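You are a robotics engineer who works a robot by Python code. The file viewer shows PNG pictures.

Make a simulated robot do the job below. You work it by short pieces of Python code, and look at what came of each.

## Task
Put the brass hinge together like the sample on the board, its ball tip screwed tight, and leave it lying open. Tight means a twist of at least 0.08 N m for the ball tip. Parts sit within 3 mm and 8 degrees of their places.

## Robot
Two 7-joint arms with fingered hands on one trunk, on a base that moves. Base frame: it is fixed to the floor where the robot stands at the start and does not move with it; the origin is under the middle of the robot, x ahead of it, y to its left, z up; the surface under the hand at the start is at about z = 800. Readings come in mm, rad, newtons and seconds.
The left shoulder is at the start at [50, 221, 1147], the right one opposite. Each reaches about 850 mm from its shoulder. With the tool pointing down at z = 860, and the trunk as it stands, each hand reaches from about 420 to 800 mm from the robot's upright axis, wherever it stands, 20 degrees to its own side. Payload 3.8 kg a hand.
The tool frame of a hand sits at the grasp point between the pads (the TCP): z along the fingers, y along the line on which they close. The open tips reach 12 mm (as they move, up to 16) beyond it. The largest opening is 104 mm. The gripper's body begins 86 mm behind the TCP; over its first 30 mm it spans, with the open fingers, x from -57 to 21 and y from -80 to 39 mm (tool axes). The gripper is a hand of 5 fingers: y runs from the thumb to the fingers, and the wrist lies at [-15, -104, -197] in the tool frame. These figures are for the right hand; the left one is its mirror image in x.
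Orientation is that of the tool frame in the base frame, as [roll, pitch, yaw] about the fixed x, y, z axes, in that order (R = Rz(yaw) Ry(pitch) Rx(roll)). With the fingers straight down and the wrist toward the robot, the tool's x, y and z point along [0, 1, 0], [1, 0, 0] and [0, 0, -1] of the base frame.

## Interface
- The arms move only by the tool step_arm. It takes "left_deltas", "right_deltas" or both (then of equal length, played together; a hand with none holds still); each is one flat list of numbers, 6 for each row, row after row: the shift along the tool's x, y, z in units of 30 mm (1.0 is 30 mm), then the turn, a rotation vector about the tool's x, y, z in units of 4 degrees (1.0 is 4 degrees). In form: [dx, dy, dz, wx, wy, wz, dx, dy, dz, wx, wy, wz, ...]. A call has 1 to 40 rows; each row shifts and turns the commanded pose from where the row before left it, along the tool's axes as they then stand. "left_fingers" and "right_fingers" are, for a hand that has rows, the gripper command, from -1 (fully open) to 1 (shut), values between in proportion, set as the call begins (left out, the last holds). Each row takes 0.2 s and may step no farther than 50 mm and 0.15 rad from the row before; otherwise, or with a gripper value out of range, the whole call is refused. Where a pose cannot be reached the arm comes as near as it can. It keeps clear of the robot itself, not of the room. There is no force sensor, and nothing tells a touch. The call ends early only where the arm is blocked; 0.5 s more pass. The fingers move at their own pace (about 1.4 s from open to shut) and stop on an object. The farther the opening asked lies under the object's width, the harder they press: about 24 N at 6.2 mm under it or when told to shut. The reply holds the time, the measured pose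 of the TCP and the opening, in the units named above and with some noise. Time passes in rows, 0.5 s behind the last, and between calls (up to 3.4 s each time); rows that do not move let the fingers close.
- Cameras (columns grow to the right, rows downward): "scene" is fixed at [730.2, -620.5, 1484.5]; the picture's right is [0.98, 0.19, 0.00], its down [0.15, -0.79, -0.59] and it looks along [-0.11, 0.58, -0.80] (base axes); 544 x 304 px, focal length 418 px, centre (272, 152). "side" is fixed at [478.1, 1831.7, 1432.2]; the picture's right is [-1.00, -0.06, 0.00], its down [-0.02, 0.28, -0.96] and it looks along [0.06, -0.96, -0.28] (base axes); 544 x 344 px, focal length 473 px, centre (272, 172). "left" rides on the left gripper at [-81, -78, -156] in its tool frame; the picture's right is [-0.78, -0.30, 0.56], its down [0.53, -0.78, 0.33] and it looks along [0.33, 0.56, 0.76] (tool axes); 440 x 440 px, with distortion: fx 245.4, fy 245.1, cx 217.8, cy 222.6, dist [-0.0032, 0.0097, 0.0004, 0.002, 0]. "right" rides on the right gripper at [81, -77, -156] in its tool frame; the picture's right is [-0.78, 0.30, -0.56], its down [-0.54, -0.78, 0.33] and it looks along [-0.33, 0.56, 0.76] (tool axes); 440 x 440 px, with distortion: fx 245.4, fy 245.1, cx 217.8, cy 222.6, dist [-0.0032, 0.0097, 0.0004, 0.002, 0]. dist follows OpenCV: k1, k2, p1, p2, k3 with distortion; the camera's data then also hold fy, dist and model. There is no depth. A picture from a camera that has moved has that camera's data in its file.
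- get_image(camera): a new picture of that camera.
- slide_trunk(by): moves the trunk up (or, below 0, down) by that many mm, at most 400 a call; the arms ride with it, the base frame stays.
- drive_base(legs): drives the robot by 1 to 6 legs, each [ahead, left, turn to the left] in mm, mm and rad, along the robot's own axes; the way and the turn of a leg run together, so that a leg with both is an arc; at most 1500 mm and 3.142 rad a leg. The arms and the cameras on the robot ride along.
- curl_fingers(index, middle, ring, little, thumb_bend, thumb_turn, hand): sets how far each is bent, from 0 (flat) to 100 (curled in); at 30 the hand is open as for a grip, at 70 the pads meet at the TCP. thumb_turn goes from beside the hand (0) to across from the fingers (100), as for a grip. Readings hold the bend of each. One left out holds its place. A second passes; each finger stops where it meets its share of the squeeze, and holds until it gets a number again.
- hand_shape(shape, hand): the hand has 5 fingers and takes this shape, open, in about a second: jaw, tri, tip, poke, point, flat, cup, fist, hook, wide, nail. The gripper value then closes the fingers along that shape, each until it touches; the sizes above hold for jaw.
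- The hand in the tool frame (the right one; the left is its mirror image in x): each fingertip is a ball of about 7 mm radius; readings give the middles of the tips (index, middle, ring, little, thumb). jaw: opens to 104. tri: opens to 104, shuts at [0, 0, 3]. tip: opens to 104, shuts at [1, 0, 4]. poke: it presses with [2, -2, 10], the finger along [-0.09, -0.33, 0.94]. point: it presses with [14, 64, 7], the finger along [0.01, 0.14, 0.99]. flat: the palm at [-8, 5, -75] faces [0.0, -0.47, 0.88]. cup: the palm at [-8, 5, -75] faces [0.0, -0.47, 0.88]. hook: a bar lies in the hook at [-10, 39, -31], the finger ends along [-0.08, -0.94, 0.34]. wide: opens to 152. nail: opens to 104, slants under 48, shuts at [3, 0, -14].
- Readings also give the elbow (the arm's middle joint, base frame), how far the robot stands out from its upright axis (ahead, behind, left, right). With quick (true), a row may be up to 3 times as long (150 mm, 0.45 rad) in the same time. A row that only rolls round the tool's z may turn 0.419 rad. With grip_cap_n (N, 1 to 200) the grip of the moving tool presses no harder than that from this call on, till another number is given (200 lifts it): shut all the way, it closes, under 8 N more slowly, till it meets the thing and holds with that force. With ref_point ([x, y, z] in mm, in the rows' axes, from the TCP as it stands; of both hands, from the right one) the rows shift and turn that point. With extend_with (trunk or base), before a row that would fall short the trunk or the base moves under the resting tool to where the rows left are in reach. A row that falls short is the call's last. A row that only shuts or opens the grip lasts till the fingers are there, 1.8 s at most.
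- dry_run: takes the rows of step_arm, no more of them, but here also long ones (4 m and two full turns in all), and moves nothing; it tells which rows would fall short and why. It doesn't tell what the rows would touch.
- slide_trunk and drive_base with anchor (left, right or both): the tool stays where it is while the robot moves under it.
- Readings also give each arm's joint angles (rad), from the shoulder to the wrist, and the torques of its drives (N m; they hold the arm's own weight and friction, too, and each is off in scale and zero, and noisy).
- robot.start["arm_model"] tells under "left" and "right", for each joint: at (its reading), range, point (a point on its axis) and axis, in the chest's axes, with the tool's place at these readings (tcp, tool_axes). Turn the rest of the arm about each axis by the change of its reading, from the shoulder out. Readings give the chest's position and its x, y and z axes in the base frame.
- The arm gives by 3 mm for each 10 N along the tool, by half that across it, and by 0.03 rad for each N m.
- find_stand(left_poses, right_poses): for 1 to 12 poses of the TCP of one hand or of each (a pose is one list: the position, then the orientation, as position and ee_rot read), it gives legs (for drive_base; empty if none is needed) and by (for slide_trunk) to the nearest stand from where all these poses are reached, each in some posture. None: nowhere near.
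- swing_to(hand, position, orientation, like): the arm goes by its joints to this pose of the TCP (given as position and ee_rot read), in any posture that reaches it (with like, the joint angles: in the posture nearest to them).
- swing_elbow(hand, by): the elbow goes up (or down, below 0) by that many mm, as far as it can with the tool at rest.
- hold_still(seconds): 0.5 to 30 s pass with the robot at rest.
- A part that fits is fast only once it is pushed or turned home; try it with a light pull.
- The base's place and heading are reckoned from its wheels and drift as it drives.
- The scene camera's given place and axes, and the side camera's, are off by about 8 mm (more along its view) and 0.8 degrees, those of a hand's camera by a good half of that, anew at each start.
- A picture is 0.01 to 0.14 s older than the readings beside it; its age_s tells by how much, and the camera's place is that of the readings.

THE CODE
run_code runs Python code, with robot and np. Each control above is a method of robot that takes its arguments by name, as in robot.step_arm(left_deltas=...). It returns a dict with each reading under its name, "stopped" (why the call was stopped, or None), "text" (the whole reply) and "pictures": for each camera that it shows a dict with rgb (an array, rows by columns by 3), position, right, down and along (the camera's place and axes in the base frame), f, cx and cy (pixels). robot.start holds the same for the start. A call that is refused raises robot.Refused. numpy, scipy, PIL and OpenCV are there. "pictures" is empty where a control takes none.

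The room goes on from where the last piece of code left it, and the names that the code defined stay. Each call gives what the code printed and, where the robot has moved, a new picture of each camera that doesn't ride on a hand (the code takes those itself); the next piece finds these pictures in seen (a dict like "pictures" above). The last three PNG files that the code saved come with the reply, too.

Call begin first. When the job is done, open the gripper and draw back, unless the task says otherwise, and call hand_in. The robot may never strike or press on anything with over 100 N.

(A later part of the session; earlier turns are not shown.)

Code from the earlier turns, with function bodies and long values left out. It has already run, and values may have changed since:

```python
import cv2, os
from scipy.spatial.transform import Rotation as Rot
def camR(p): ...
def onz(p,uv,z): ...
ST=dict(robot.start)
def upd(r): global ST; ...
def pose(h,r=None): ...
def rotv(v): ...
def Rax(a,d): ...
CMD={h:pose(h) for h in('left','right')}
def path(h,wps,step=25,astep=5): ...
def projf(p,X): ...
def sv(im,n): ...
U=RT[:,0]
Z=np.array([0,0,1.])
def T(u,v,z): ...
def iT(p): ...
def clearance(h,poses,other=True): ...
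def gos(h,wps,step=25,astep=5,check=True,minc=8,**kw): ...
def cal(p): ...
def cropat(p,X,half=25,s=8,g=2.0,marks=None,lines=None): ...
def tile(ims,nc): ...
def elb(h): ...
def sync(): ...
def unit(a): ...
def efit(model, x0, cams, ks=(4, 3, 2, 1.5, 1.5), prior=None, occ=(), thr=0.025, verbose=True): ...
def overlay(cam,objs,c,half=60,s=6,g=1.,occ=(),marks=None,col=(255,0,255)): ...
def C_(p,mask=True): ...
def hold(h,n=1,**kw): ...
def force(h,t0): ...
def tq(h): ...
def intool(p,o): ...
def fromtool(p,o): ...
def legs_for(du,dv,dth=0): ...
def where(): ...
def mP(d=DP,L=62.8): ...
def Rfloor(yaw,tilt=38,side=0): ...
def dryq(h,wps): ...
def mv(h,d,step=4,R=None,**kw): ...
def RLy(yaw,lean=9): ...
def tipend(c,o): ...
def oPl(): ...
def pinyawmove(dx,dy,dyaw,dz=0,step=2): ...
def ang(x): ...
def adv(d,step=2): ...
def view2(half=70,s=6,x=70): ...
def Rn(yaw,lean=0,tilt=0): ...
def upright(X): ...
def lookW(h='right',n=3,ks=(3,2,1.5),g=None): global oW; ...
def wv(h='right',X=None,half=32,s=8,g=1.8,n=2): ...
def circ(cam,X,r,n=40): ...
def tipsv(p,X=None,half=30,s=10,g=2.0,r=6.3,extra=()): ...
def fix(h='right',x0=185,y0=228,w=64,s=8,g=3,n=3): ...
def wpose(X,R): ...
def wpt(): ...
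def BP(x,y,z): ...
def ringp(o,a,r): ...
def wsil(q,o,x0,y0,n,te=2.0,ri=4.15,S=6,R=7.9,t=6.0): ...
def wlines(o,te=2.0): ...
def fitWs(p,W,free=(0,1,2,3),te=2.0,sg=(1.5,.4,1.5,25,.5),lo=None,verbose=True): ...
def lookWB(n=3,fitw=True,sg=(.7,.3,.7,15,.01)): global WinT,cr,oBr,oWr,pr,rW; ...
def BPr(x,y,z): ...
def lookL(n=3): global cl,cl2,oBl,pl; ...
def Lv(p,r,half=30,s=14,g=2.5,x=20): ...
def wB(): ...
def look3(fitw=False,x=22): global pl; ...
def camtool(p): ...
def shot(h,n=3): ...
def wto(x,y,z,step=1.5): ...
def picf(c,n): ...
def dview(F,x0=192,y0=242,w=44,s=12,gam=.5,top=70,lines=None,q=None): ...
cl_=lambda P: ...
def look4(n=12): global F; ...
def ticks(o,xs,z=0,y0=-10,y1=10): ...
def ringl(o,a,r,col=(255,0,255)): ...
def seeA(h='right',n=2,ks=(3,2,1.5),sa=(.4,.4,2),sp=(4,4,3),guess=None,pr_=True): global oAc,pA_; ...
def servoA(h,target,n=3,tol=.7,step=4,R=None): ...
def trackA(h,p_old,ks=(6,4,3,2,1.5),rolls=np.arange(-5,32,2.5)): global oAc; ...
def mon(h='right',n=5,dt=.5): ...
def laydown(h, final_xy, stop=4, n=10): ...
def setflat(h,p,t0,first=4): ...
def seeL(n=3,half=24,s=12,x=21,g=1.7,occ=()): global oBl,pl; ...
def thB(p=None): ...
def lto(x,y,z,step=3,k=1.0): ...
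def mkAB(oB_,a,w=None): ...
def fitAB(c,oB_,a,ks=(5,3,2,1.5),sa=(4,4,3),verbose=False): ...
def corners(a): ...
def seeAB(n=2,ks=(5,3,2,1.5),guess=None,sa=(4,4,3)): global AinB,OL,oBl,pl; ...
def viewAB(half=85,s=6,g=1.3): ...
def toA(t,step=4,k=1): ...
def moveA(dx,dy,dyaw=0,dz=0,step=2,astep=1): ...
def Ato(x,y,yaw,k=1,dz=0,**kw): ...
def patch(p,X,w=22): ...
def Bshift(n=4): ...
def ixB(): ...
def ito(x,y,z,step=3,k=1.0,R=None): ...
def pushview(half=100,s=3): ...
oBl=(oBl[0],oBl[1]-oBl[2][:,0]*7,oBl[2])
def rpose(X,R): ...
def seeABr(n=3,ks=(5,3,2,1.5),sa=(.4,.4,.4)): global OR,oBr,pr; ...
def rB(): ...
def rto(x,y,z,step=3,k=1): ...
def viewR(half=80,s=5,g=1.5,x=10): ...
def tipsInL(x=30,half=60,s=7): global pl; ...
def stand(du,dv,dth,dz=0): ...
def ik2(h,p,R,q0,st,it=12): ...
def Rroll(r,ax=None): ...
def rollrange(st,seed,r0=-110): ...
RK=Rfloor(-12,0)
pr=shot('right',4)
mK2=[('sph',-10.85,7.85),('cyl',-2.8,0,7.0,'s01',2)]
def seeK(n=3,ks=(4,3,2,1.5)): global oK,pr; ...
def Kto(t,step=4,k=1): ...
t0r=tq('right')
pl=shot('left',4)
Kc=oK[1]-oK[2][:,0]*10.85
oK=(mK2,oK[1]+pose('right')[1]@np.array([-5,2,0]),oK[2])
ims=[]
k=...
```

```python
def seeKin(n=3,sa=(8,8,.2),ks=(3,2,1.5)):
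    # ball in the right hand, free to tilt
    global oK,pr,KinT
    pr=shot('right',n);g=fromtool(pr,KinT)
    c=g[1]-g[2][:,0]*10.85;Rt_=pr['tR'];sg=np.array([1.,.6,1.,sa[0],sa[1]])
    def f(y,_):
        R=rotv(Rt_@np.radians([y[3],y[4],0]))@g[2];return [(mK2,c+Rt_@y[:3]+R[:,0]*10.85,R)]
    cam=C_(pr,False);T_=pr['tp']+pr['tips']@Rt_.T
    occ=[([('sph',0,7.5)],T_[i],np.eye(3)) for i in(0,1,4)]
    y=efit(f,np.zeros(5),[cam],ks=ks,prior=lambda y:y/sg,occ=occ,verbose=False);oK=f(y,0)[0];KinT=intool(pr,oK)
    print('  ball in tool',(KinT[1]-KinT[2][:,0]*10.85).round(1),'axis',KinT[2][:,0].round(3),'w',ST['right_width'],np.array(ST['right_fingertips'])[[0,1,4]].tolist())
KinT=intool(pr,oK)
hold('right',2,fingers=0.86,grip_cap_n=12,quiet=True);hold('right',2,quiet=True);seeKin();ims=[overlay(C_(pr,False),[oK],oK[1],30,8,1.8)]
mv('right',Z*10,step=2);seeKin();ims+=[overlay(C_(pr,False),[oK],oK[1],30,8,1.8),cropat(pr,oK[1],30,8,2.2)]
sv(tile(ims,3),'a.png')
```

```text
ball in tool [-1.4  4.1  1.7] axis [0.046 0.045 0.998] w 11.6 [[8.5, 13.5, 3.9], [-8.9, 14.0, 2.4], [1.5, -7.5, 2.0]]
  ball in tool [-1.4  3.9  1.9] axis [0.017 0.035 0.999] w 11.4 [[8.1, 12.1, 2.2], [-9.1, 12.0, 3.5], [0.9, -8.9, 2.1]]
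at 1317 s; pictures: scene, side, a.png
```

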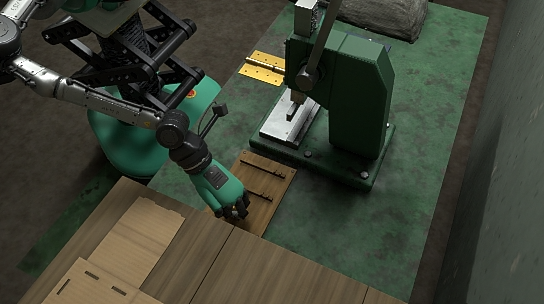

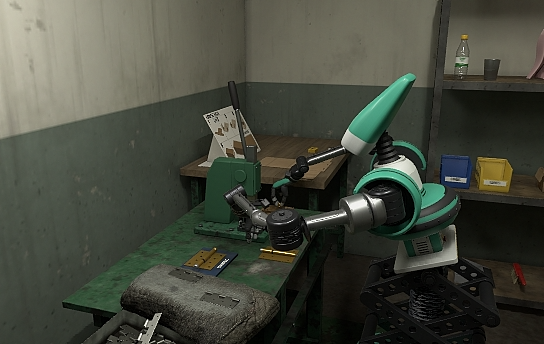

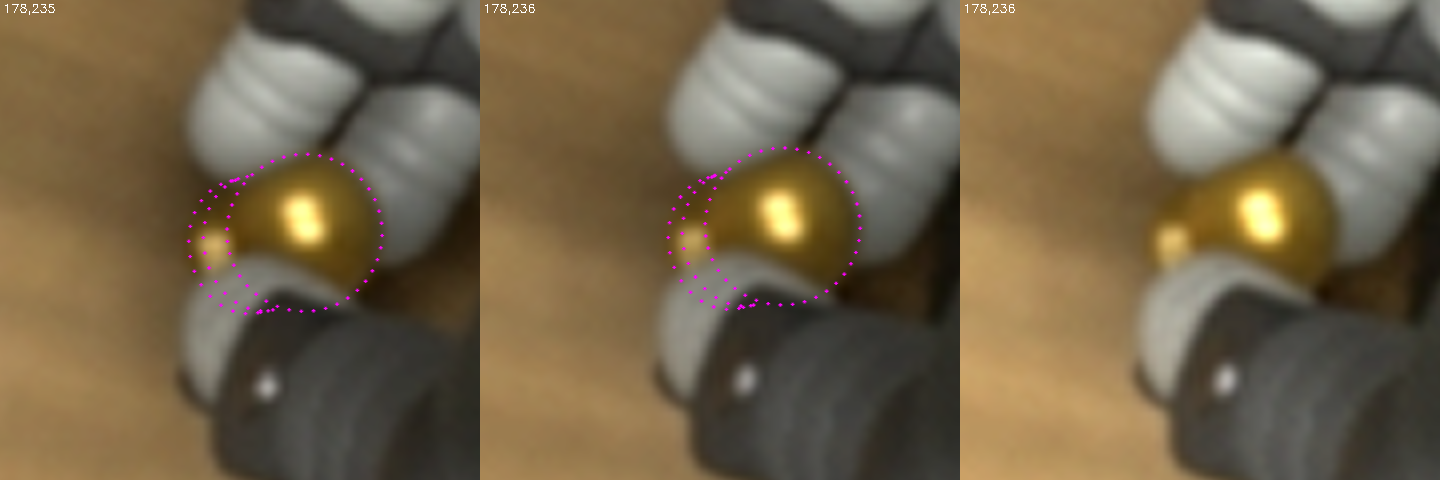

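```python
way=[(T(590,-45,712),RK),(T(510,-10,705),Rfloor(-5,0)),(T(480,200,700),Rfloor(0,0))]
print(dryq('right',way),clearance('right',path('right',way)))
gos('right',way,step=10,astep=3,check=False,quiet=True);seeKin();elb('right')
sv(tile([overlay(C_(pr,False),[oK],oK[1],30,8,1.8),cropat(pr,oK[1],30,8,2.2)],2),'a.png')
pl=shot('left',1)
def camat(p,tp,tR):
    q=dict(p);M=tR@p['tR'].T;q['position']=tp+M@(p['position']-p['tp']);q['right'],q['down'],q['along']=(M@camR(p)).T;q['tp'],q['tR']=tp,tR;return cal(q)
PH=T(519,381,678);tpL=np.array([0,-.7,3.4])
for yw in (-90,-100,-110):
  for ln in (0,-15,-30,-45):
    R=RLy(yw,ln);q=camat(pl,PH-R@tpL,R)
    print(yw,ln,'cam',iT(q['position']).round(),'wrist',iT(PH+R@[15,-104,-200]).round(),'tip px',projf(q,PH-U*138)[0].round(),'ball px',projf(q,PH-U*150)[0].round())
```

```text
ok (np.float64(29.8), 'wood', 'sphere', 5, 'row', 0)
  ball in tool [-1.9  3.6  2.2] axis [-0.06   0.053  0.997] w 9.8 [[8.6, 10.4, 3.2], [-10.5, 12.4, 4.0], [-0.3, -10.8, 2.9]]
right shoulder [ 82. 149. 978.] elbow [ 238.  -94. 1027.] wrist [376. 177. 900.] arm clearance (163.6, 'phead')
-90 0 cam [436. 456. 830.] wrist [534. 485. 878.] tip px [404. 160.] ball px [427. 146.]
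-90 -15 cam [478. 456. 847.] wrist [585. 485. 867.] tip px [396. 192.] ball px [414. 184.]
-90 -30 cam [524. 456. 851.] wrist [632. 485. 844.] tip px [378. 219.] ball px [392. 215.]
-90 -45 cam [568. 456. 844.] wrist [671. 485. 809.] tip px [356. 243.] ball px [366. 241.]
-100 0 cam [450. 469. 830.] wrist [552. 481. 878.] tip px [373. 137.] ball px [390. 123.]
-100 -15 cam [492. 462. 847.] wrist [602. 472. 867.] tip px [370. 170.] ball px [384. 161.]
-100 -30 cam [536. 454. 851.] wrist [648. 464. 844.] tip px [358. 199.] ball px [369. 193.]
-100 -45 cam [580. 446. 844.] wrist [687. 457. 809.] tip px [340. 223.] ball px [348. 220.]
-110 0 cam [467. 479. 830.] wrist [569. 474. 878.] tip px [342. 124.] ball px [355. 109.]
-110 -15 cam [506. 465. 847.] wrist [617. 456. 867.] tip px [344. 154.] ball px [355. 145.]
-110 -30 cam [549. 450. 851.] wrist [661. 440. 844.] tip px [336. 182.] ball px [345. 176.]
-110 -45 cam [591. 434. 844.] wrist [697. 427. 809.] tip px [322. 206.] ball px [329. 202.]
at 1325 s; pictures: scene, side, a.png
```

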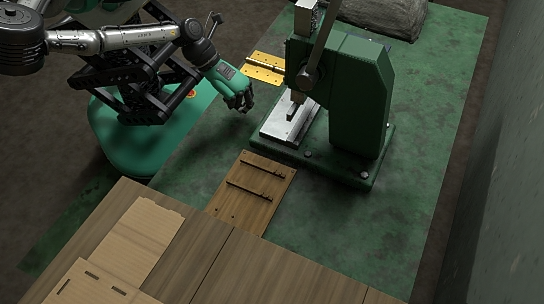

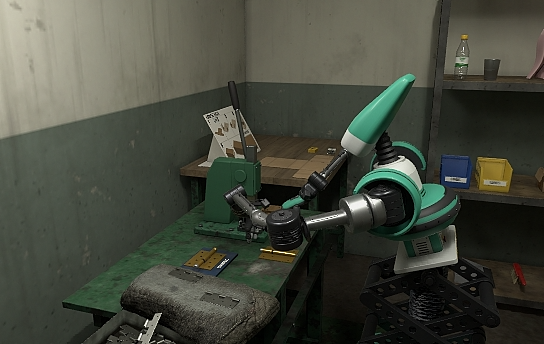

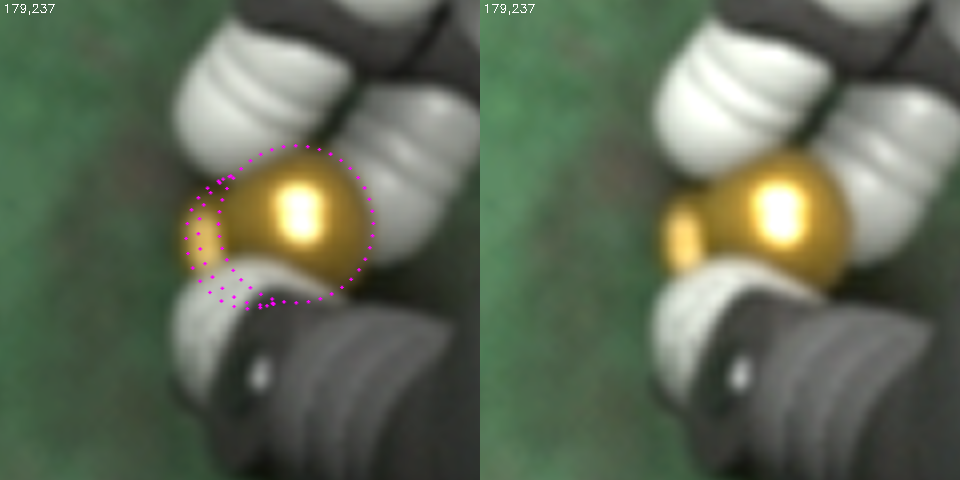

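```python
ims=[]
for k in range(4):
    upd(robot.hold_still(seconds=2.5));print(ST['right_width'],np.array(ST['right_fingertips'])[[0,1,4]].tolist(),ST['right_bend']);ims.append(fix('right',180,228,60,7,1.8,3))
sv(tile(ims,4),'a.png')
for yw in (-90,-100,-110):
  for ln in (10,20,30):
    R=RLy(yw,ln);q=camat(pl,PH-R@tpL,R)
    print(yw,ln,'cam',iT(q['position']).round(),'wrist',iT(PH+R@[15,-104,-200]).round(),'tip px',projf(q,PH-U*138)[0].round(),'ball px',projf(q,PH-U*150)[0].round(),[round(ik2('left',PH,R,ST['left_joint angles'],stand(*s),30)[1]) for s in((-120,0,0),(-150,0,0),(-150,40,0),(-180,0,0),(-150,60,-15))])
```

```text
10.5 [[8.8, 12.4, 2.5], [-10.4, 11.0, 3.2], [-0.3, -10.8, 2.9]] [67.0, 67.0, 100.0, 100.0, 67.0, 100.0]
10.5 [[8.8, 12.4, 2.5], [-10.4, 11.0, 3.2], [-0.3, -10.8, 2.9]] [67.0, 67.0, 100.0, 100.0, 67.0, 100.0]
10.5 [[8.8, 12.4, 2.5], [-10.4, 11.0, 3.2], [-0.3, -10.8, 2.9]] [67.0, 67.0, 100.0, 100.0, 67.0, 100.0]
10.5 [[8.8, 12.4, 2.5], [-10.4, 11.0, 3.2], [-0.3, -10.8, 2.9]] [67.0, 67.0, 100.0, 100.0, 67.0, 100.0]
-90 10 cam [411. 456. 814.] wrist [499. 485. 878.] tip px [401. 136.] ball px [428. 117.] [0, 0, 0, 0, 0]
-90 20 cam [389. 456. 793.] wrist [465. 485. 871.] tip px [387. 113.] ball px [416.  87.] [0, 0, 0, 0, 0]
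-90 30 cam [371. 456. 769.] wrist [432. 485. 859.] tip px [358.  92.] ball px [386.  58.] [0, 0, 0, 0, 0]
-100 10 cam [426. 473. 814.] wrist [517. 487. 878.] tip px [366. 114.] ball px [385.  95.] [0, 0, 0, 71, 0]
-100 20 cam [404. 477. 793.] wrist [484. 493. 871.] tip px [350.  91.] ball px [369.  66.] [0, 0, 0, 0, 0]
-100 30 cam [386. 480. 769.] wrist [451. 499. 859.] tip px [321.  71.] ball px [338.  38.] [0, 0, 0, 0, 0]
-110 10 cam [443. 488. 814.] wrist [536. 486. 878.] tip px [333. 102.] ball px [346.  84.] [0, 0, 8, 32, 0]
-110 20 cam [422. 496. 793.] wrist [504. 497. 871.] tip px [316.  82.] ball px [328.  58.] [0, 0, 0, 0, 0]
-110 30 cam [406. 502. 769.] wrist [473. 508. 859.] tip px [288.  64.] ball px [298.  36.] [0, 0, 0, 0, 0]
at 1335 s; pictures: scene, side, a.png
```

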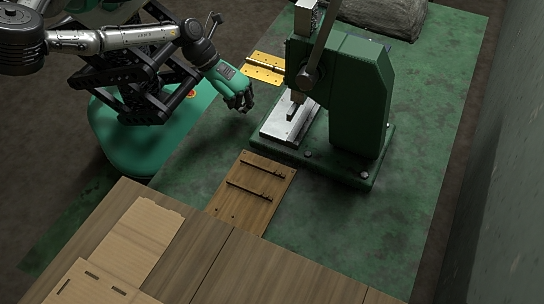

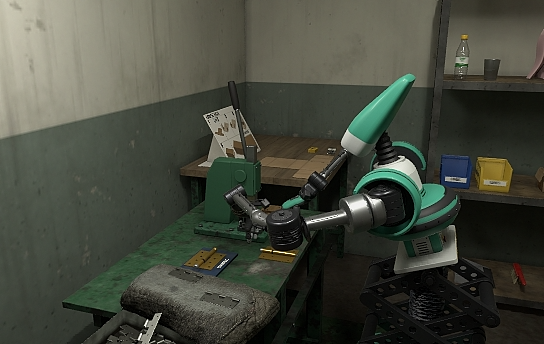

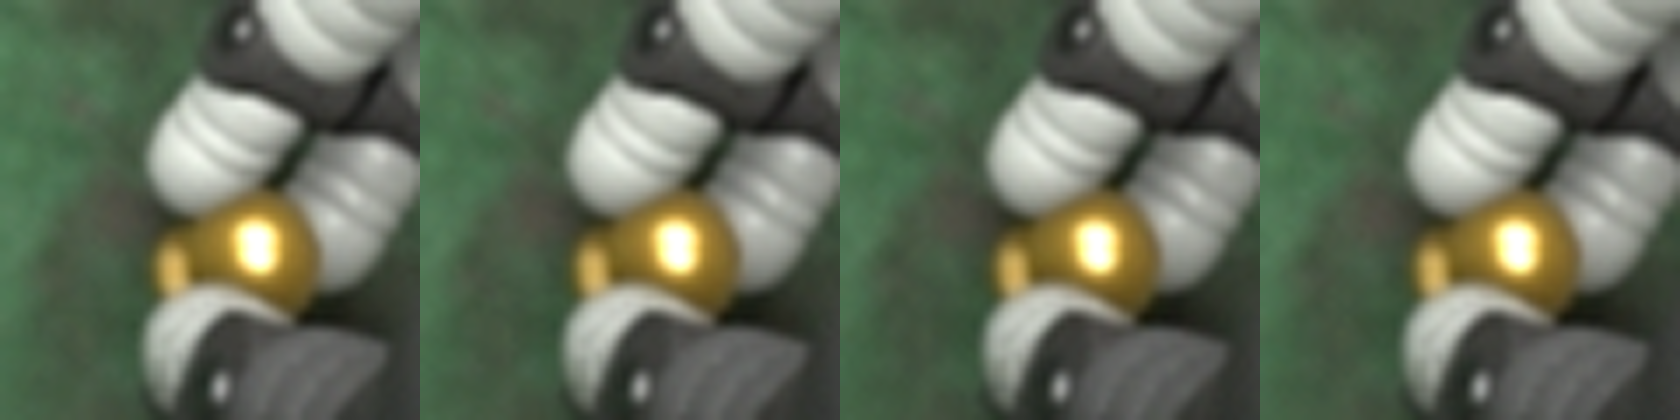

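```python
upd(robot.hand_shape(shape='tip',hand='left'))
RH=RLy(-92,20)
def lpose(X,R): return (np.array(X)-R@tpL,R)
way=[lpose(oBl[1]+oBl[2]@np.array([62,0,38.]),RH)]
print(dryq('left',way),clearance('left',path('left',way)))
gos('left',way,step=10,astep=3,fingers=0.42,quiet=True);elb('left')
r=upd(robot.drive_base(legs=[legs_for(-160,25)],anchor='both'));print(r['text'][:200]);sync();where();elb('left');elb('right')
seeKin();seeAB(ks=(10,7,5,3,2,1.5),sa=(.3,.3,.3))
sv(tile([cv2.resize(pl['rgb'],None,fx=2,fy=2),viewAB(110,4)],2),'a.png')
```

```text
ok (np.float64(68.4), 'anvil', 'sphere', 7, 'row', 4)
left shoulder [ 81. 592. 984.] elbow [308. 768. 923.] wrist [481. 488. 909.] arm clearance (72.7, 'bag')
clock: 1342.1
left_position: [610.2, 230.9, 717.8]
left_ee_rot: [-3.138, -0.346, -0.302]
left_width: 28.8
left_shape: tip
left_bend: [58.0, 93.0, 95.0, 96.0, 60.0, 100.0]
left_fingertips: [[-0.7, 21.9
base [-186.  390.] heading rel -0.12608579145373433 L [530. 381. 718.] R [480. 195. 703.]
left shoulder [-80. 617. 984.] elbow [202. 667. 921.] wrist [479. 488. 911.] arm clearance (83.8, 'bag')
right shoulder [-80. 174. 984.] elbow [ 141.  -12. 1033.] wrist [376. 176. 902.] arm clearance (163.9, 'phead')
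  ball in tool [-1.9  3.5  2.4] axis [-0.06   0.069  0.996] w 10.5 [[8.0, 12.2, 3.3], [-8.6, 10.5, 4.2], [1.3, -10.2, 2.3]]
  B p [466.26 381.74 676.99] yaw 0.64 pitch -0.09 roll -0.17
  A in B [-0.44 -0.61  0.52] washer [23.74 -0.05] | lead corners: washer end [20.09  7.53] B2 end [-26.96   7.1 ]
  tcp in A [62.2 -0.4 43.2] tips [[61.6, -22.3, 39.2], [55.6, 3.2, 91.0], [64.1, 23.0, 41.0]] w 28.8
at 1343 s; pictures: scene, side, a.png
```

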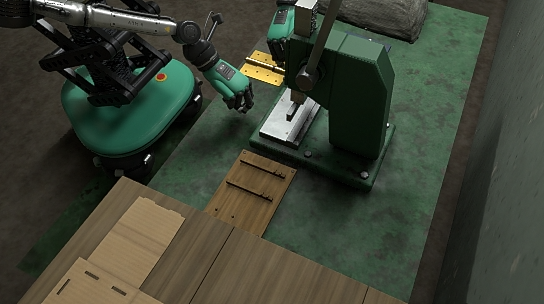

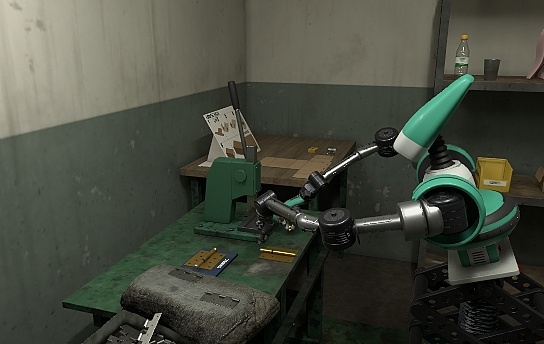

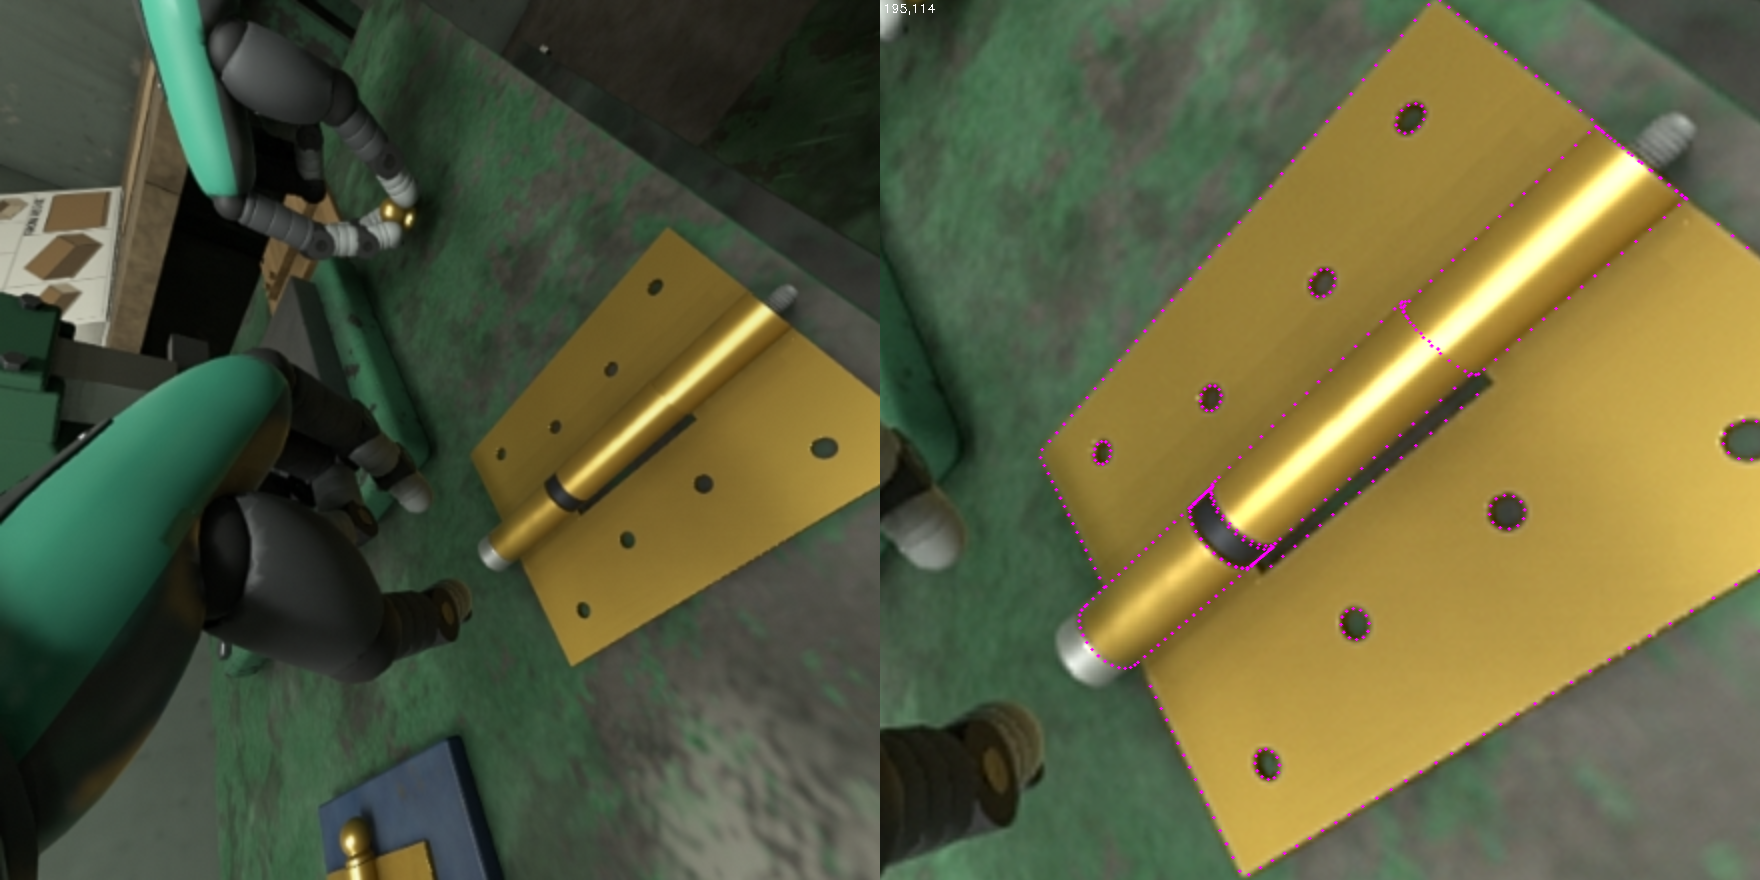

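```python
c=C_(pl,False);zt=oBl[1][2]-7.95
E=np.array([(onz(c,np.array(uv)/2,zt)-oBl[1])@oBl[2] for uv in [(505,55),(700,182),(875,293)]]);print('edge in B',E.round(1))
def lB(): return (pl['tp']+pl['tR']@tpL-oBl[1])@oBl[2]
def lpto(x,y,z,step=3,k=1): mv('left',oBl[2]@(np.array([x,y,z])-lB())*k,step=step)
lpto(67.5,0,16,step=5);seeAB(sa=(.3,.3,.3));print(lB().round(1));t0=tq('left')
lpto(67.5,0,4,step=3);seeAB(sa=(.3,.3,.3));print(lB().round(1),force('left',t0).round(1))
oPh=(mP(),oBl[1],oBl[2])
sv(tile([overlay(C_(pl,False),OL+[oPh],oBl[1]+oBl[2][:,0]*67,40,10,1.4),cropat(pl,oBl[1]-oBl[2][:,0]*68,40,10,1.4,lines=[ringl(oBl,-62.8,7.95),ringl(oBl,-69.8,2.7),ringl(oBl,-71.8,2.7,(0,255,255))])],2),'a.png')
```

```text
edge in B [[ -76.4 -222.3   -8.7]
 [ -78.6  -57.6   -8.2]
 [ -79.7   12.6   -8. ]]
  B p [466.85 381.75 676.97] yaw 0.68 pitch -0.06 roll -0.17
  A in B [-0.43 -0.59  0.53] washer [23.72  0.02] | lead corners: washer end [20.09  7.55] B2 end [-26.95   7.12]
  tcp in A [67.1 -0.9 18.7] tips [[66.5, -22.8, 14.7], [60.5, 2.6, 66.5], [69.0, 22.4, 16.5]] w 28.8
[67.9 -0.2 15.5]
  B p [466.89 382.14 675.74] yaw 0.61 pitch -0.07 roll -0.13
  A in B [-0.46 -0.53  0.57] washer [23.71  0.11] | lead corners: washer end [20.06  7.62] B2 end [-26.99   7.15]
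  tcp in A [66.5 -1.4  7.6] tips [[65.8, -23.3, 3.6], [59.8, 2.2, 55.5], [68.4, 22.0, 5.4]] w 28.8
[67.2 -0.6  4.4] [-0.   0.   0.2]
at 1347 s; pictures: scene, side, a.png
```

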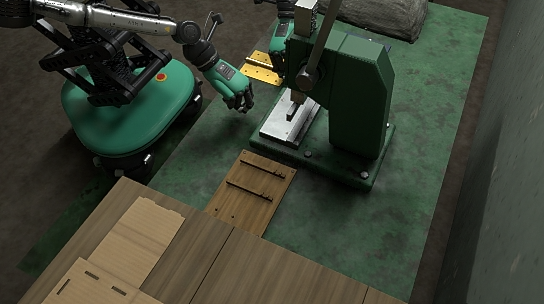

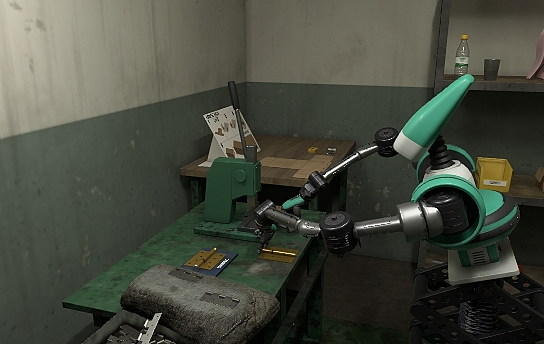

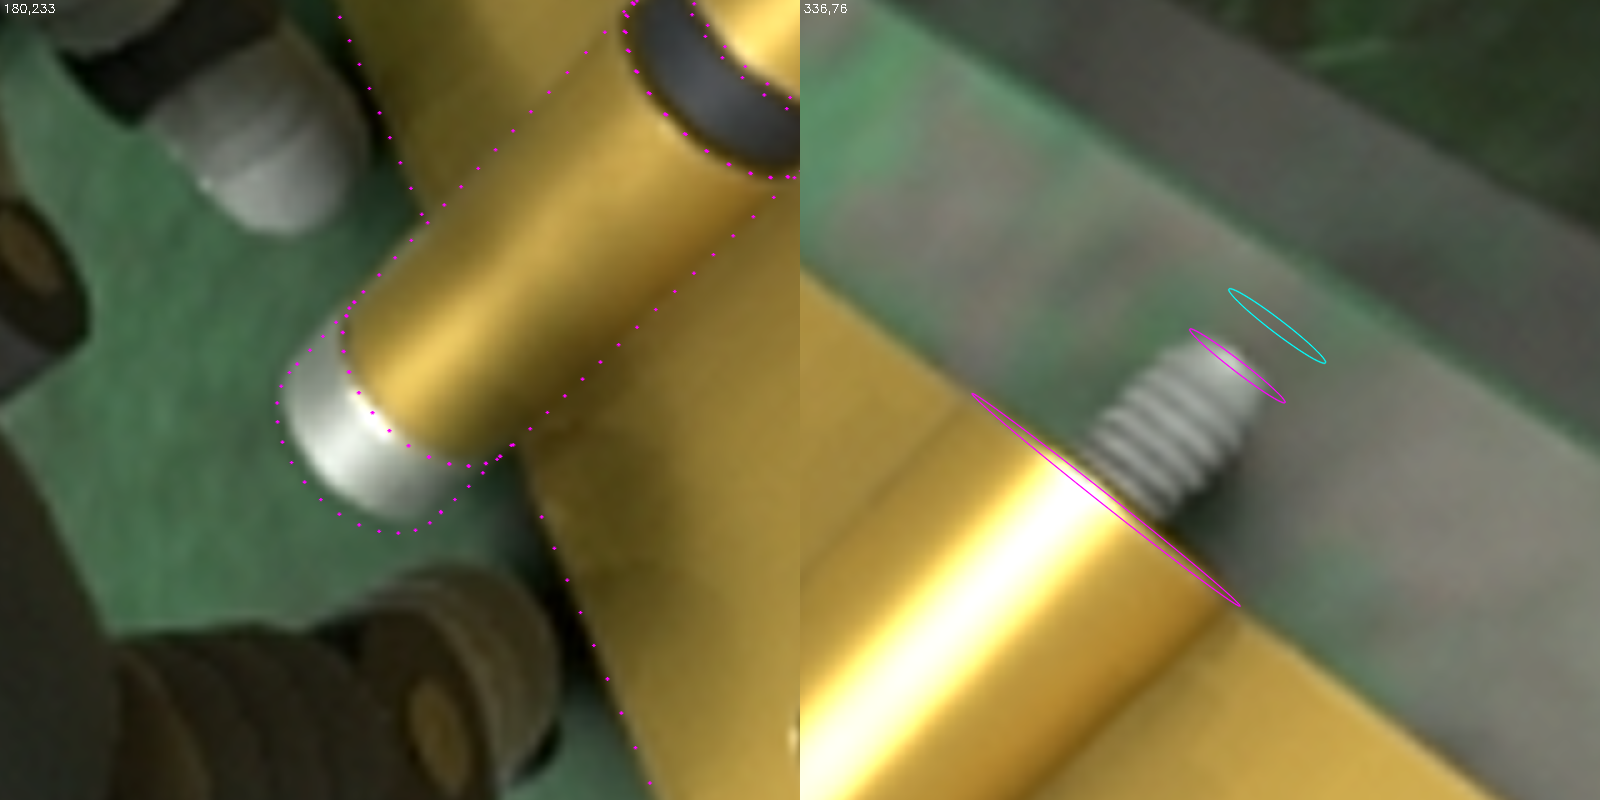

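```python
lpto(67.2,0,.8,step=2);seeAB(sa=(.3,.3,.3));print(lB().round(1),force('left',t0).round(1))
e=np.array([67.2,0,.8])-lB()
if np.abs(e).max()>.9: lpto(67.2,0,.8,step=2,k=.8);seeAB(sa=(.3,.3,.3));print(lB().round(1),force('left',t0).round(1))
hold('left',1,fingers=1,grip_cap_n=5,quiet=True);hold('left',3,quiet=True);hold('left',2,fingers=1,grip_cap_n=12,quiet=True);seeAB(sa=(.3,.3,.3));print(lB().round(1),force('left',t0).round(1))
ims=[cropat(pl,oBl[1]+oBl[2][:,0]*67,40,7,1.6)]
BinL=intool(pl,oBl)
def seeH(n=2):
    global oBl
    upd(robot.hold_still(seconds=.5));a,b=pose('left');oBl=fromtool({'tp':a,'tR':b},BinL);seeAB(n=n,ks=(6,4,3,2,1.5),sa=(.3,.3,.3));globals()['BinL']=intool(pl,oBl)
mv('left',-unit(oBl[2][:,0]*[1,1,0])*12,step=2);seeH();print(lB().round(1),force('left',t0).round(1));ims.append(cropat(pl,oBl[1]+oBl[2][:,0]*67,40,7,1.6))
sv(tile(ims+[viewAB(140,2)],3),'a.png')
```

```text
B p [466.46 380.54 677.21] yaw 0.66 pitch -0.01 roll -0.19
  A in B [-0.46 -0.55  0.6 ] washer [23.7  0.1] | lead corners: washer end [20.06  7.61] B2 end [-26.99   7.12]
  tcp in A [66.4 -0.6  5.1] tips [[65.8, -22.5, 1.1], [59.8, 2.9, 52.9], [68.3, 22.7, 2.9]] w 29.6
[67.2  0.2  1.9] [-1.   0.6  4. ]
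  B p [467.8  382.21 675.65] yaw 0.89 pitch -0.09 roll -0.16
  A in B [-0.52 -0.64  0.43] washer [23.74 -0.03] | lead corners: washer end [20.02  7.47] B2 end [-27.03   7.11]
  tcp in A [66.1 -0.4  4.4] tips [[65.8, -19.7, 1.6], [57.1, 4.3, 53.4], [69.9, 21.4, 2.4]] w 29.7
[66.7  0.1  1.2] [-0.3  0.9  4.6]
  B p [467.05 382.3  675.8 ] yaw 0.72 pitch -0.10 roll -0.12
  A in B [-0.36 -0.46  0.56] washer [23.69  0.16] | lead corners: washer end [20.16  7.69] B2 end [-26.88   7.23]
  tcp in A [65.5 -1.1  5.1] tips [[64.6, -12.7, 0.8], [53.3, 3.2, 62.4], [67.2, 12.1, 1.8]] w 11.8
[66.4 -0.3  1.9] [ 0.2 -1.   5. ]
  B p [456.06 382.62 676.1 ] yaw 0.31 pitch -0.05 roll -0.25
  A in B [ 0.32 -0.48  0.5 ] washer [23.79 -0.09] | lead corners: washer end [20.85  7.65] B2 end [-26.2    7.24]
  tcp in A [64.2 -1.2  4.9] tips [[63.7, -11.9, 0.6], [51.8, 2.9, 62.2], [65.7, 12.7, 2.9]] w 11.4
[65.7 -0.4  1.7] [ 3.1 -0.4  6. ]
at 1356 s; pictures: scene, side, a.png
```

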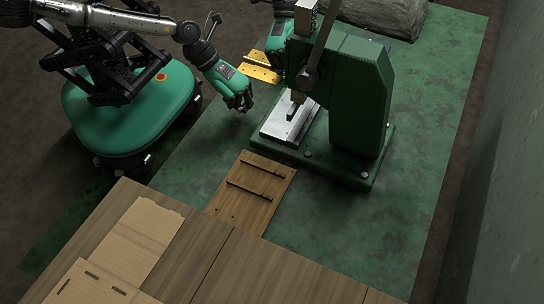

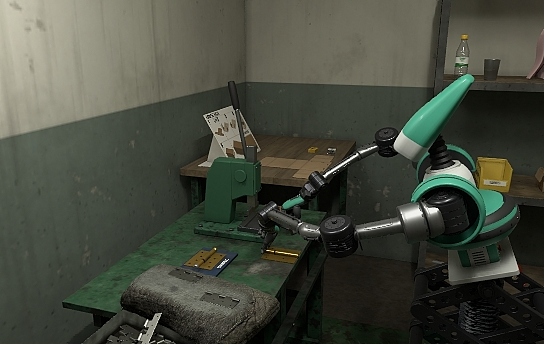

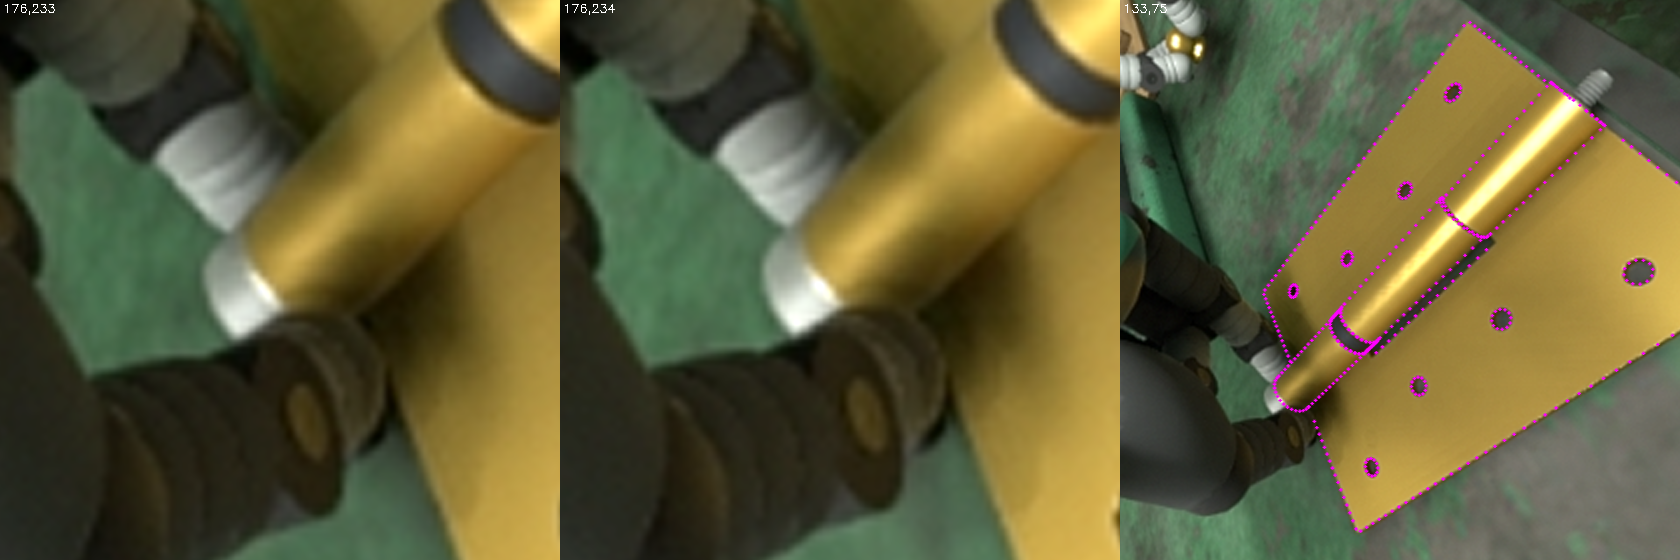

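```python
mv('left',-unit(oBl[2][:,0]*[1,1,0])*12.5,step=2);seeH();print(lB().round(1),force('left',t0).round(1))
hold('left',2,fingers=1,grip_cap_n=3,quiet=True);hold('left',2,fingers=0.52,quiet=True);hold('left',1,grip_cap_n=200,quiet=True);seeH();print(lB().round(1),force('left',t0).round(1))
lpto(68.8,0,1.5,step=2);seeAB(sa=(.3,.3,.3));print(lB().round(1),force('left',t0).round(1))
sv(tile([tipsv(pl,half=40,s=8,g=1.8),viewAB(160,2)],2),'a.png')
```

```text
B p [443.43 383.18 676.29] yaw -0.80 pitch -0.07 roll -0.29
  A in B [ 0.5  -0.56  0.52] washer [23.83 -0.21] | lead corners: washer end [21.03  7.57] B2 end [-26.02   7.15]
  tcp in A [63.8 -1.3  5. ] tips [[63.6, -11.9, 0.7], [51.4, 2.6, 62.4], [67.1, 12.2, 2.8]] w 11.4
[65.5 -0.6  1.8] [ 2.6 -0.8  4.1]
  B p [443.46 383.5  676.19] yaw -1.25 pitch -0.09 roll -0.14
  A in B [ 0.29 -0.31  0.5 ] washer [23.8  -0.06] | lead corners: washer end [20.82  7.82] B2 end [-26.23   7.41]
  tcp in A [63.7 -0.1  4.9] tips [[65.3, -14.9, 0.6], [54.8, 3.5, 53.5], [64.6, 19.7, 2.0]] w 22.1
[65.2  0.9  1.7] [-0.1  0.7  4. ]
  B p [443.98 384.47 677.19] yaw -1.29 pitch -0.05 roll -0.16
  A in B [ 0.25 -0.2   0.52] washer [23.79 -0.08] | lead corners: washer end [20.77  7.93] B2 end [-26.27   7.51]
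  tcp in A [66.4 -1.4  4.8] tips [[67.5, -17.7, 1.3], [57.7, 1.6, 52.5], [67.4, 18.4, 1.9]] w 22.6
[67.9 -0.3  1.6] [-2.1  0.3  4.9]
at 1363 s; pictures: scene, side, a.png
```

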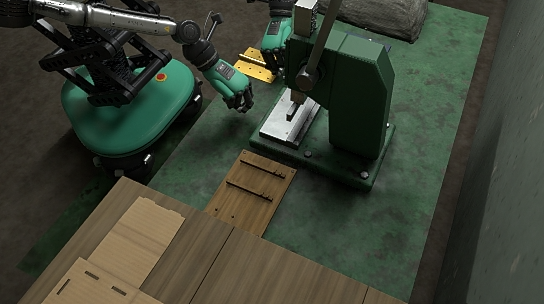

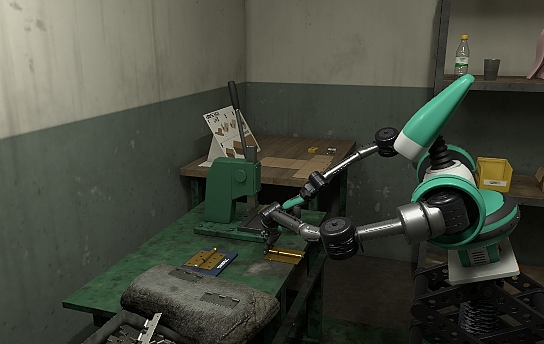

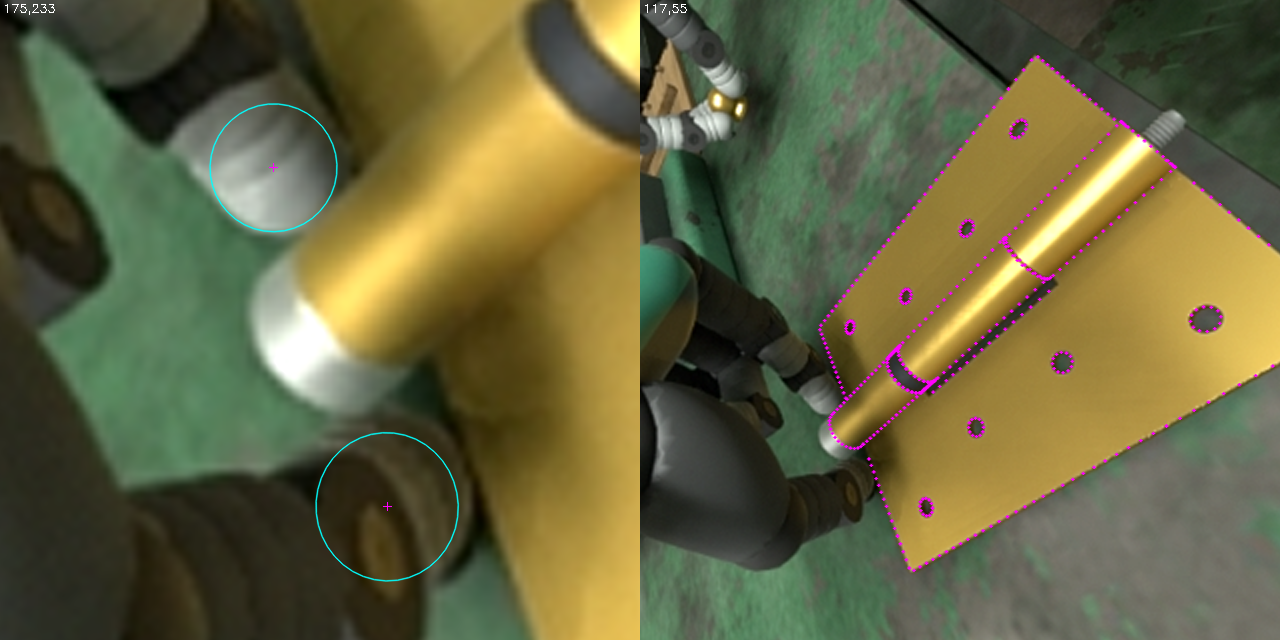

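```python
hold('left',1,fingers=1,grip_cap_n=5,quiet=True);hold('left',3,quiet=True);hold('left',2,fingers=1,grip_cap_n=12,quiet=True);seeH();print(lB().round(1),force('left',t0).round(1))
c=C_(pl,False)
ax=unit(oBl[2][:,0]*[1,1,0]);R00=np.array([np.cross(Z,ax),Z,ax]).T
tK=np.array([-1.0,3.6,2.3])
def Rr_(r): return Rax(ax,r or 1e-9)@R00
def kpose(X,r): R=Rr_(r);return (np.array(X)-R@tK,R)
P0=oBl[1]-ax*100
for r0 in (-180,-130,-90):
    mid=Rot.from_matrix([CMD['right'][1],Rr_(r0)]);
    way=[(T(440,230,760),Rfloor(0,20)),(T(380,300,760),Rot.from_matrix([Rfloor(0,20),Rr_(r0)]).mean().as_matrix()),kpose(P0+Z*20-ax*20,r0),kpose(P0,r0)]
    print(r0,dryq('right',way),clearance('right',path('right',way)))
    for sg in(-1,1):
        w2=way+[kpose(P0,r0+sg*a) for a in range(20,341,20)]
        print('   ',sg,dryq('right',w2))
sv(tile([tipsv(pl,half=40,s=8,g=1.8),viewAB(160,2)],2),'a.png')
```

```text
B p [443.85 384.26 677.2 ] yaw -1.66 pitch 0.02 roll -0.25
  A in B [ 0.32 -0.15  0.66] washer [23.82  0.01] | lead corners: washer end [20.83  8.03] B2 end [-26.22   7.49]
  tcp in A [66.8 -1.4  4.7] tips [[66.9, -13.2, 1.2], [54.6, 0.7, 62.0], [68.3, 11.5, 2.1]] w 13.1
[68.4 -0.   1.5] [-0.8 -0.6  4.7]
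-180 ('2, 3, 4', 'row 2: joint 1, 2 at its end (1 is at the shoulder); short by 57.0 mm and 0.977 rad') (np.float64(16.0), 'other hand', (np.int64(5), np.int64(1)), 'row', 25)
    -1 ('2, 3, 4, 5, 6, 7, 8, 9, 10, 11, 12, 13, 14, 15, 16, 17, 18, 19, 20, 21', 'row 2: joint 1, 2 at its end (1 is at the shoulder); short by 57.0 mm and 0.977 rad')
    1 ('2, 3, 4, 5, 6, 7, 8, 9, 10, 11, 12, 13, 14, 15, 16, 17, 18, 19, 20, 21', 'row 2: joint 1, 2 at its end (1 is at the shoulder); short by 57.0 mm and 0.977 rad')
-130 ('3, 4', 'row 3: joint 1, 2 at its end (1 is at the shoulder); short by 77.0 mm and 0.838 rad') (np.float64(34.7), 'other hand', (np.int64(7), np.int64(1)), 'row', 25)
    -1 ('3, 4, 5, 6, 7, 8, 9, 10, 11, 12, 13, 14, 15, 16, 17, 18, 19, 20, 21', 'row 3: joint 1, 2 at its end (1 is at the shoulder); short by 77.0 mm and 0.838 rad')
    1 ('3, 4, 5, 6, 7, 8, 9, 10, 11, 12, 13, 14, 15, 16, 17, 18, 19, 20, 21', 'row 3: joint 1, 2 at its end (1 is at the shoulder); short by 77.0 mm and 0.838 rad')
-90 ('3, 4', 'row 3: joint 1, 2 at its end (1 is at the shoulder); short by 56.0 mm and 0.524 rad') (np.float64(55.8), 'anvil', 'sphere', 7, 'row', 0)
    -1 ('3, 4, 5, 6, 7, 8, 9, 10, 11, 12, 13, 14, 15, 16, 17, 18, 19, 20, 21', 'row 3: joint 1, 2 at its end (1 is at the shoulder); short by 56.0 mm and 0.524 rad')
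    1 ('3, 4, 5, 6, 7, 8, 9, 10, 11, 12, 13, 14, 15, 16, 17, 18, 19, 20, 21', 'row 3: joint 1, 2 at its end (1 is at the shoulder); short by 56.0 mm and 0.524 rad')
at 1367 s; pictures: scene, side, a.png
```

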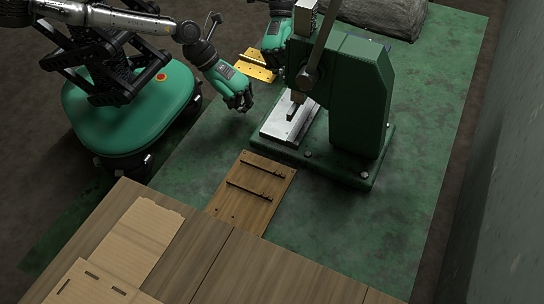

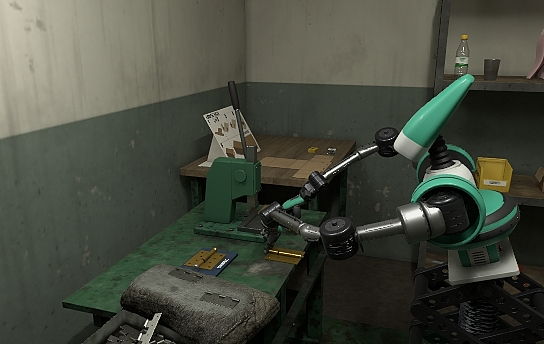

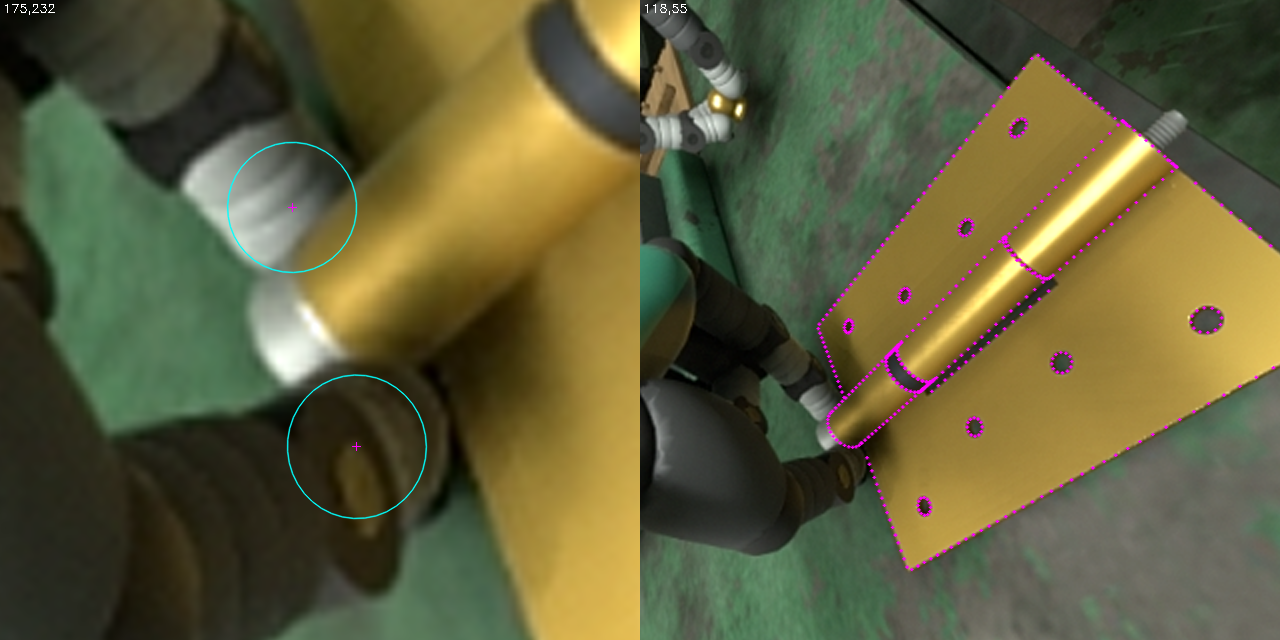

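```python
print(ST['right_joint angles'])
q=np.array([0,.6,0,1.8,-1,0,0.]);q,e,a,pts=ik2('right',*kpose(P0,-40),q,ST,50)
for sg in(-1,1):
    qq=q.copy()
    for r in range(-40,-40+sg*300,sg*10):
        qq,e,a,pts=ik2('right',*kpose(P0,r),qq,ST,6)
        if r%40==0: print(r,qq.round(2),round(e),round(a),iT(pts[3]).round())
for tl in (30,50,70,90):
    way=[(T(450,200,790),Rfloor(0,15)),(T(400,200,830),Rfloor(0,tl))]
    print(tl,dryq('right',way),clearance('right',path('right',way)))
```

```text
[-0.918, 2.37, 0.937, 1.656, 1.126, -0.749, 1.159]
-40 [ 0.02 -0.02 -0.38  1.67 -0.21  0.69 -0.74] 0 0 [-149.  192.  699.]
-80 [ 0.06  0.26 -0.5   1.95 -0.43  0.12 -0.93] 0 0 [-139.  115.  703.]
-120 [ 0.42  0.58 -0.88  2.13 -0.39 -0.63 -1.16] 0 0 [-44.  35. 728.]
-160 [ 0.71  0.47 -1.12  2.12 -0.29 -1.28 -1.67] 0 0 [ 26.  66. 732.]
-200 [ 0.87  0.27 -1.3   1.91 -0.41 -1.76 -2.11] 0 0 [ 69. 125. 736.]
-240 [ 0.91  0.11 -1.42  1.62 -0.68 -1.98 -2.59] 5 1 [ 78. 172. 736.]
-280 [ 0.85  0.05 -1.45  1.36 -1.1  -1.98 -2.97] 9 10 [ 62. 189. 727.]
-320 [ 1.13  0.1  -1.91  1.33 -0.97 -1.98 -2.97] 42 37 [118. 173. 766.]
-40 [ 0.02 -0.02 -0.38  1.67 -0.21  0.69 -0.74] 0 0 [-149.  192.  699.]
0 [ 0.14 -0.12 -0.48  1.4   0.27  1.09 -0.59] 0 0 [-117.  224.  697.]
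40 [ 0.25 -0.19 -0.64  1.27  0.77  1.36 -0.33] 0 0 [-86. 248. 700.]
80 [ 0.3  -0.23 -0.77  1.36  1.25  1.48 -0.04] 0 0 [-75. 261. 703.]
120 [ 0.29 -0.2  -0.83  1.61  1.71  1.46  0.25] 0 0 [-78. 254. 701.]
160 [ 0.24 -0.12 -0.78  1.91  2.17  1.33  0.53] 0 0 [-92. 229. 696.]
200 [ 0.15  0.02 -0.65  2.12  2.66  1.03  0.84] 0 0 [-116.  188.  693.]
240 [ 0.25  0.43 -0.71  2.14  2.83  0.57  1.65] 8 3 [-87.  72. 709.]
30 ok (np.float64(61.3), 'anvil', 'sphere', 7, 'row', 0)
50 ('2', 'row 2: joint 2 at its end (1 is at the shoulder); short by 8.0 mm and 0.07 rad') (np.float64(61.3), 'anvil', 'sphere', 7, 'row', 0)
70 ('2', 'row 2: joint 2 at its end (1 is at the shoulder); short by 35.0 mm and 0.524 rad') (np.float64(-1.3), 'ramtop', 'sphere', 0, 'row', 14)
90 ('2', 'row 2: joint 1, 2 at its end (1 is at the shoulder); short by 43.0 mm and 0.89 rad') (np.float64(-54.0), 'phead', 'sphere', 0, 'row', 18)
at 1367 s; pictures: scene, side
```

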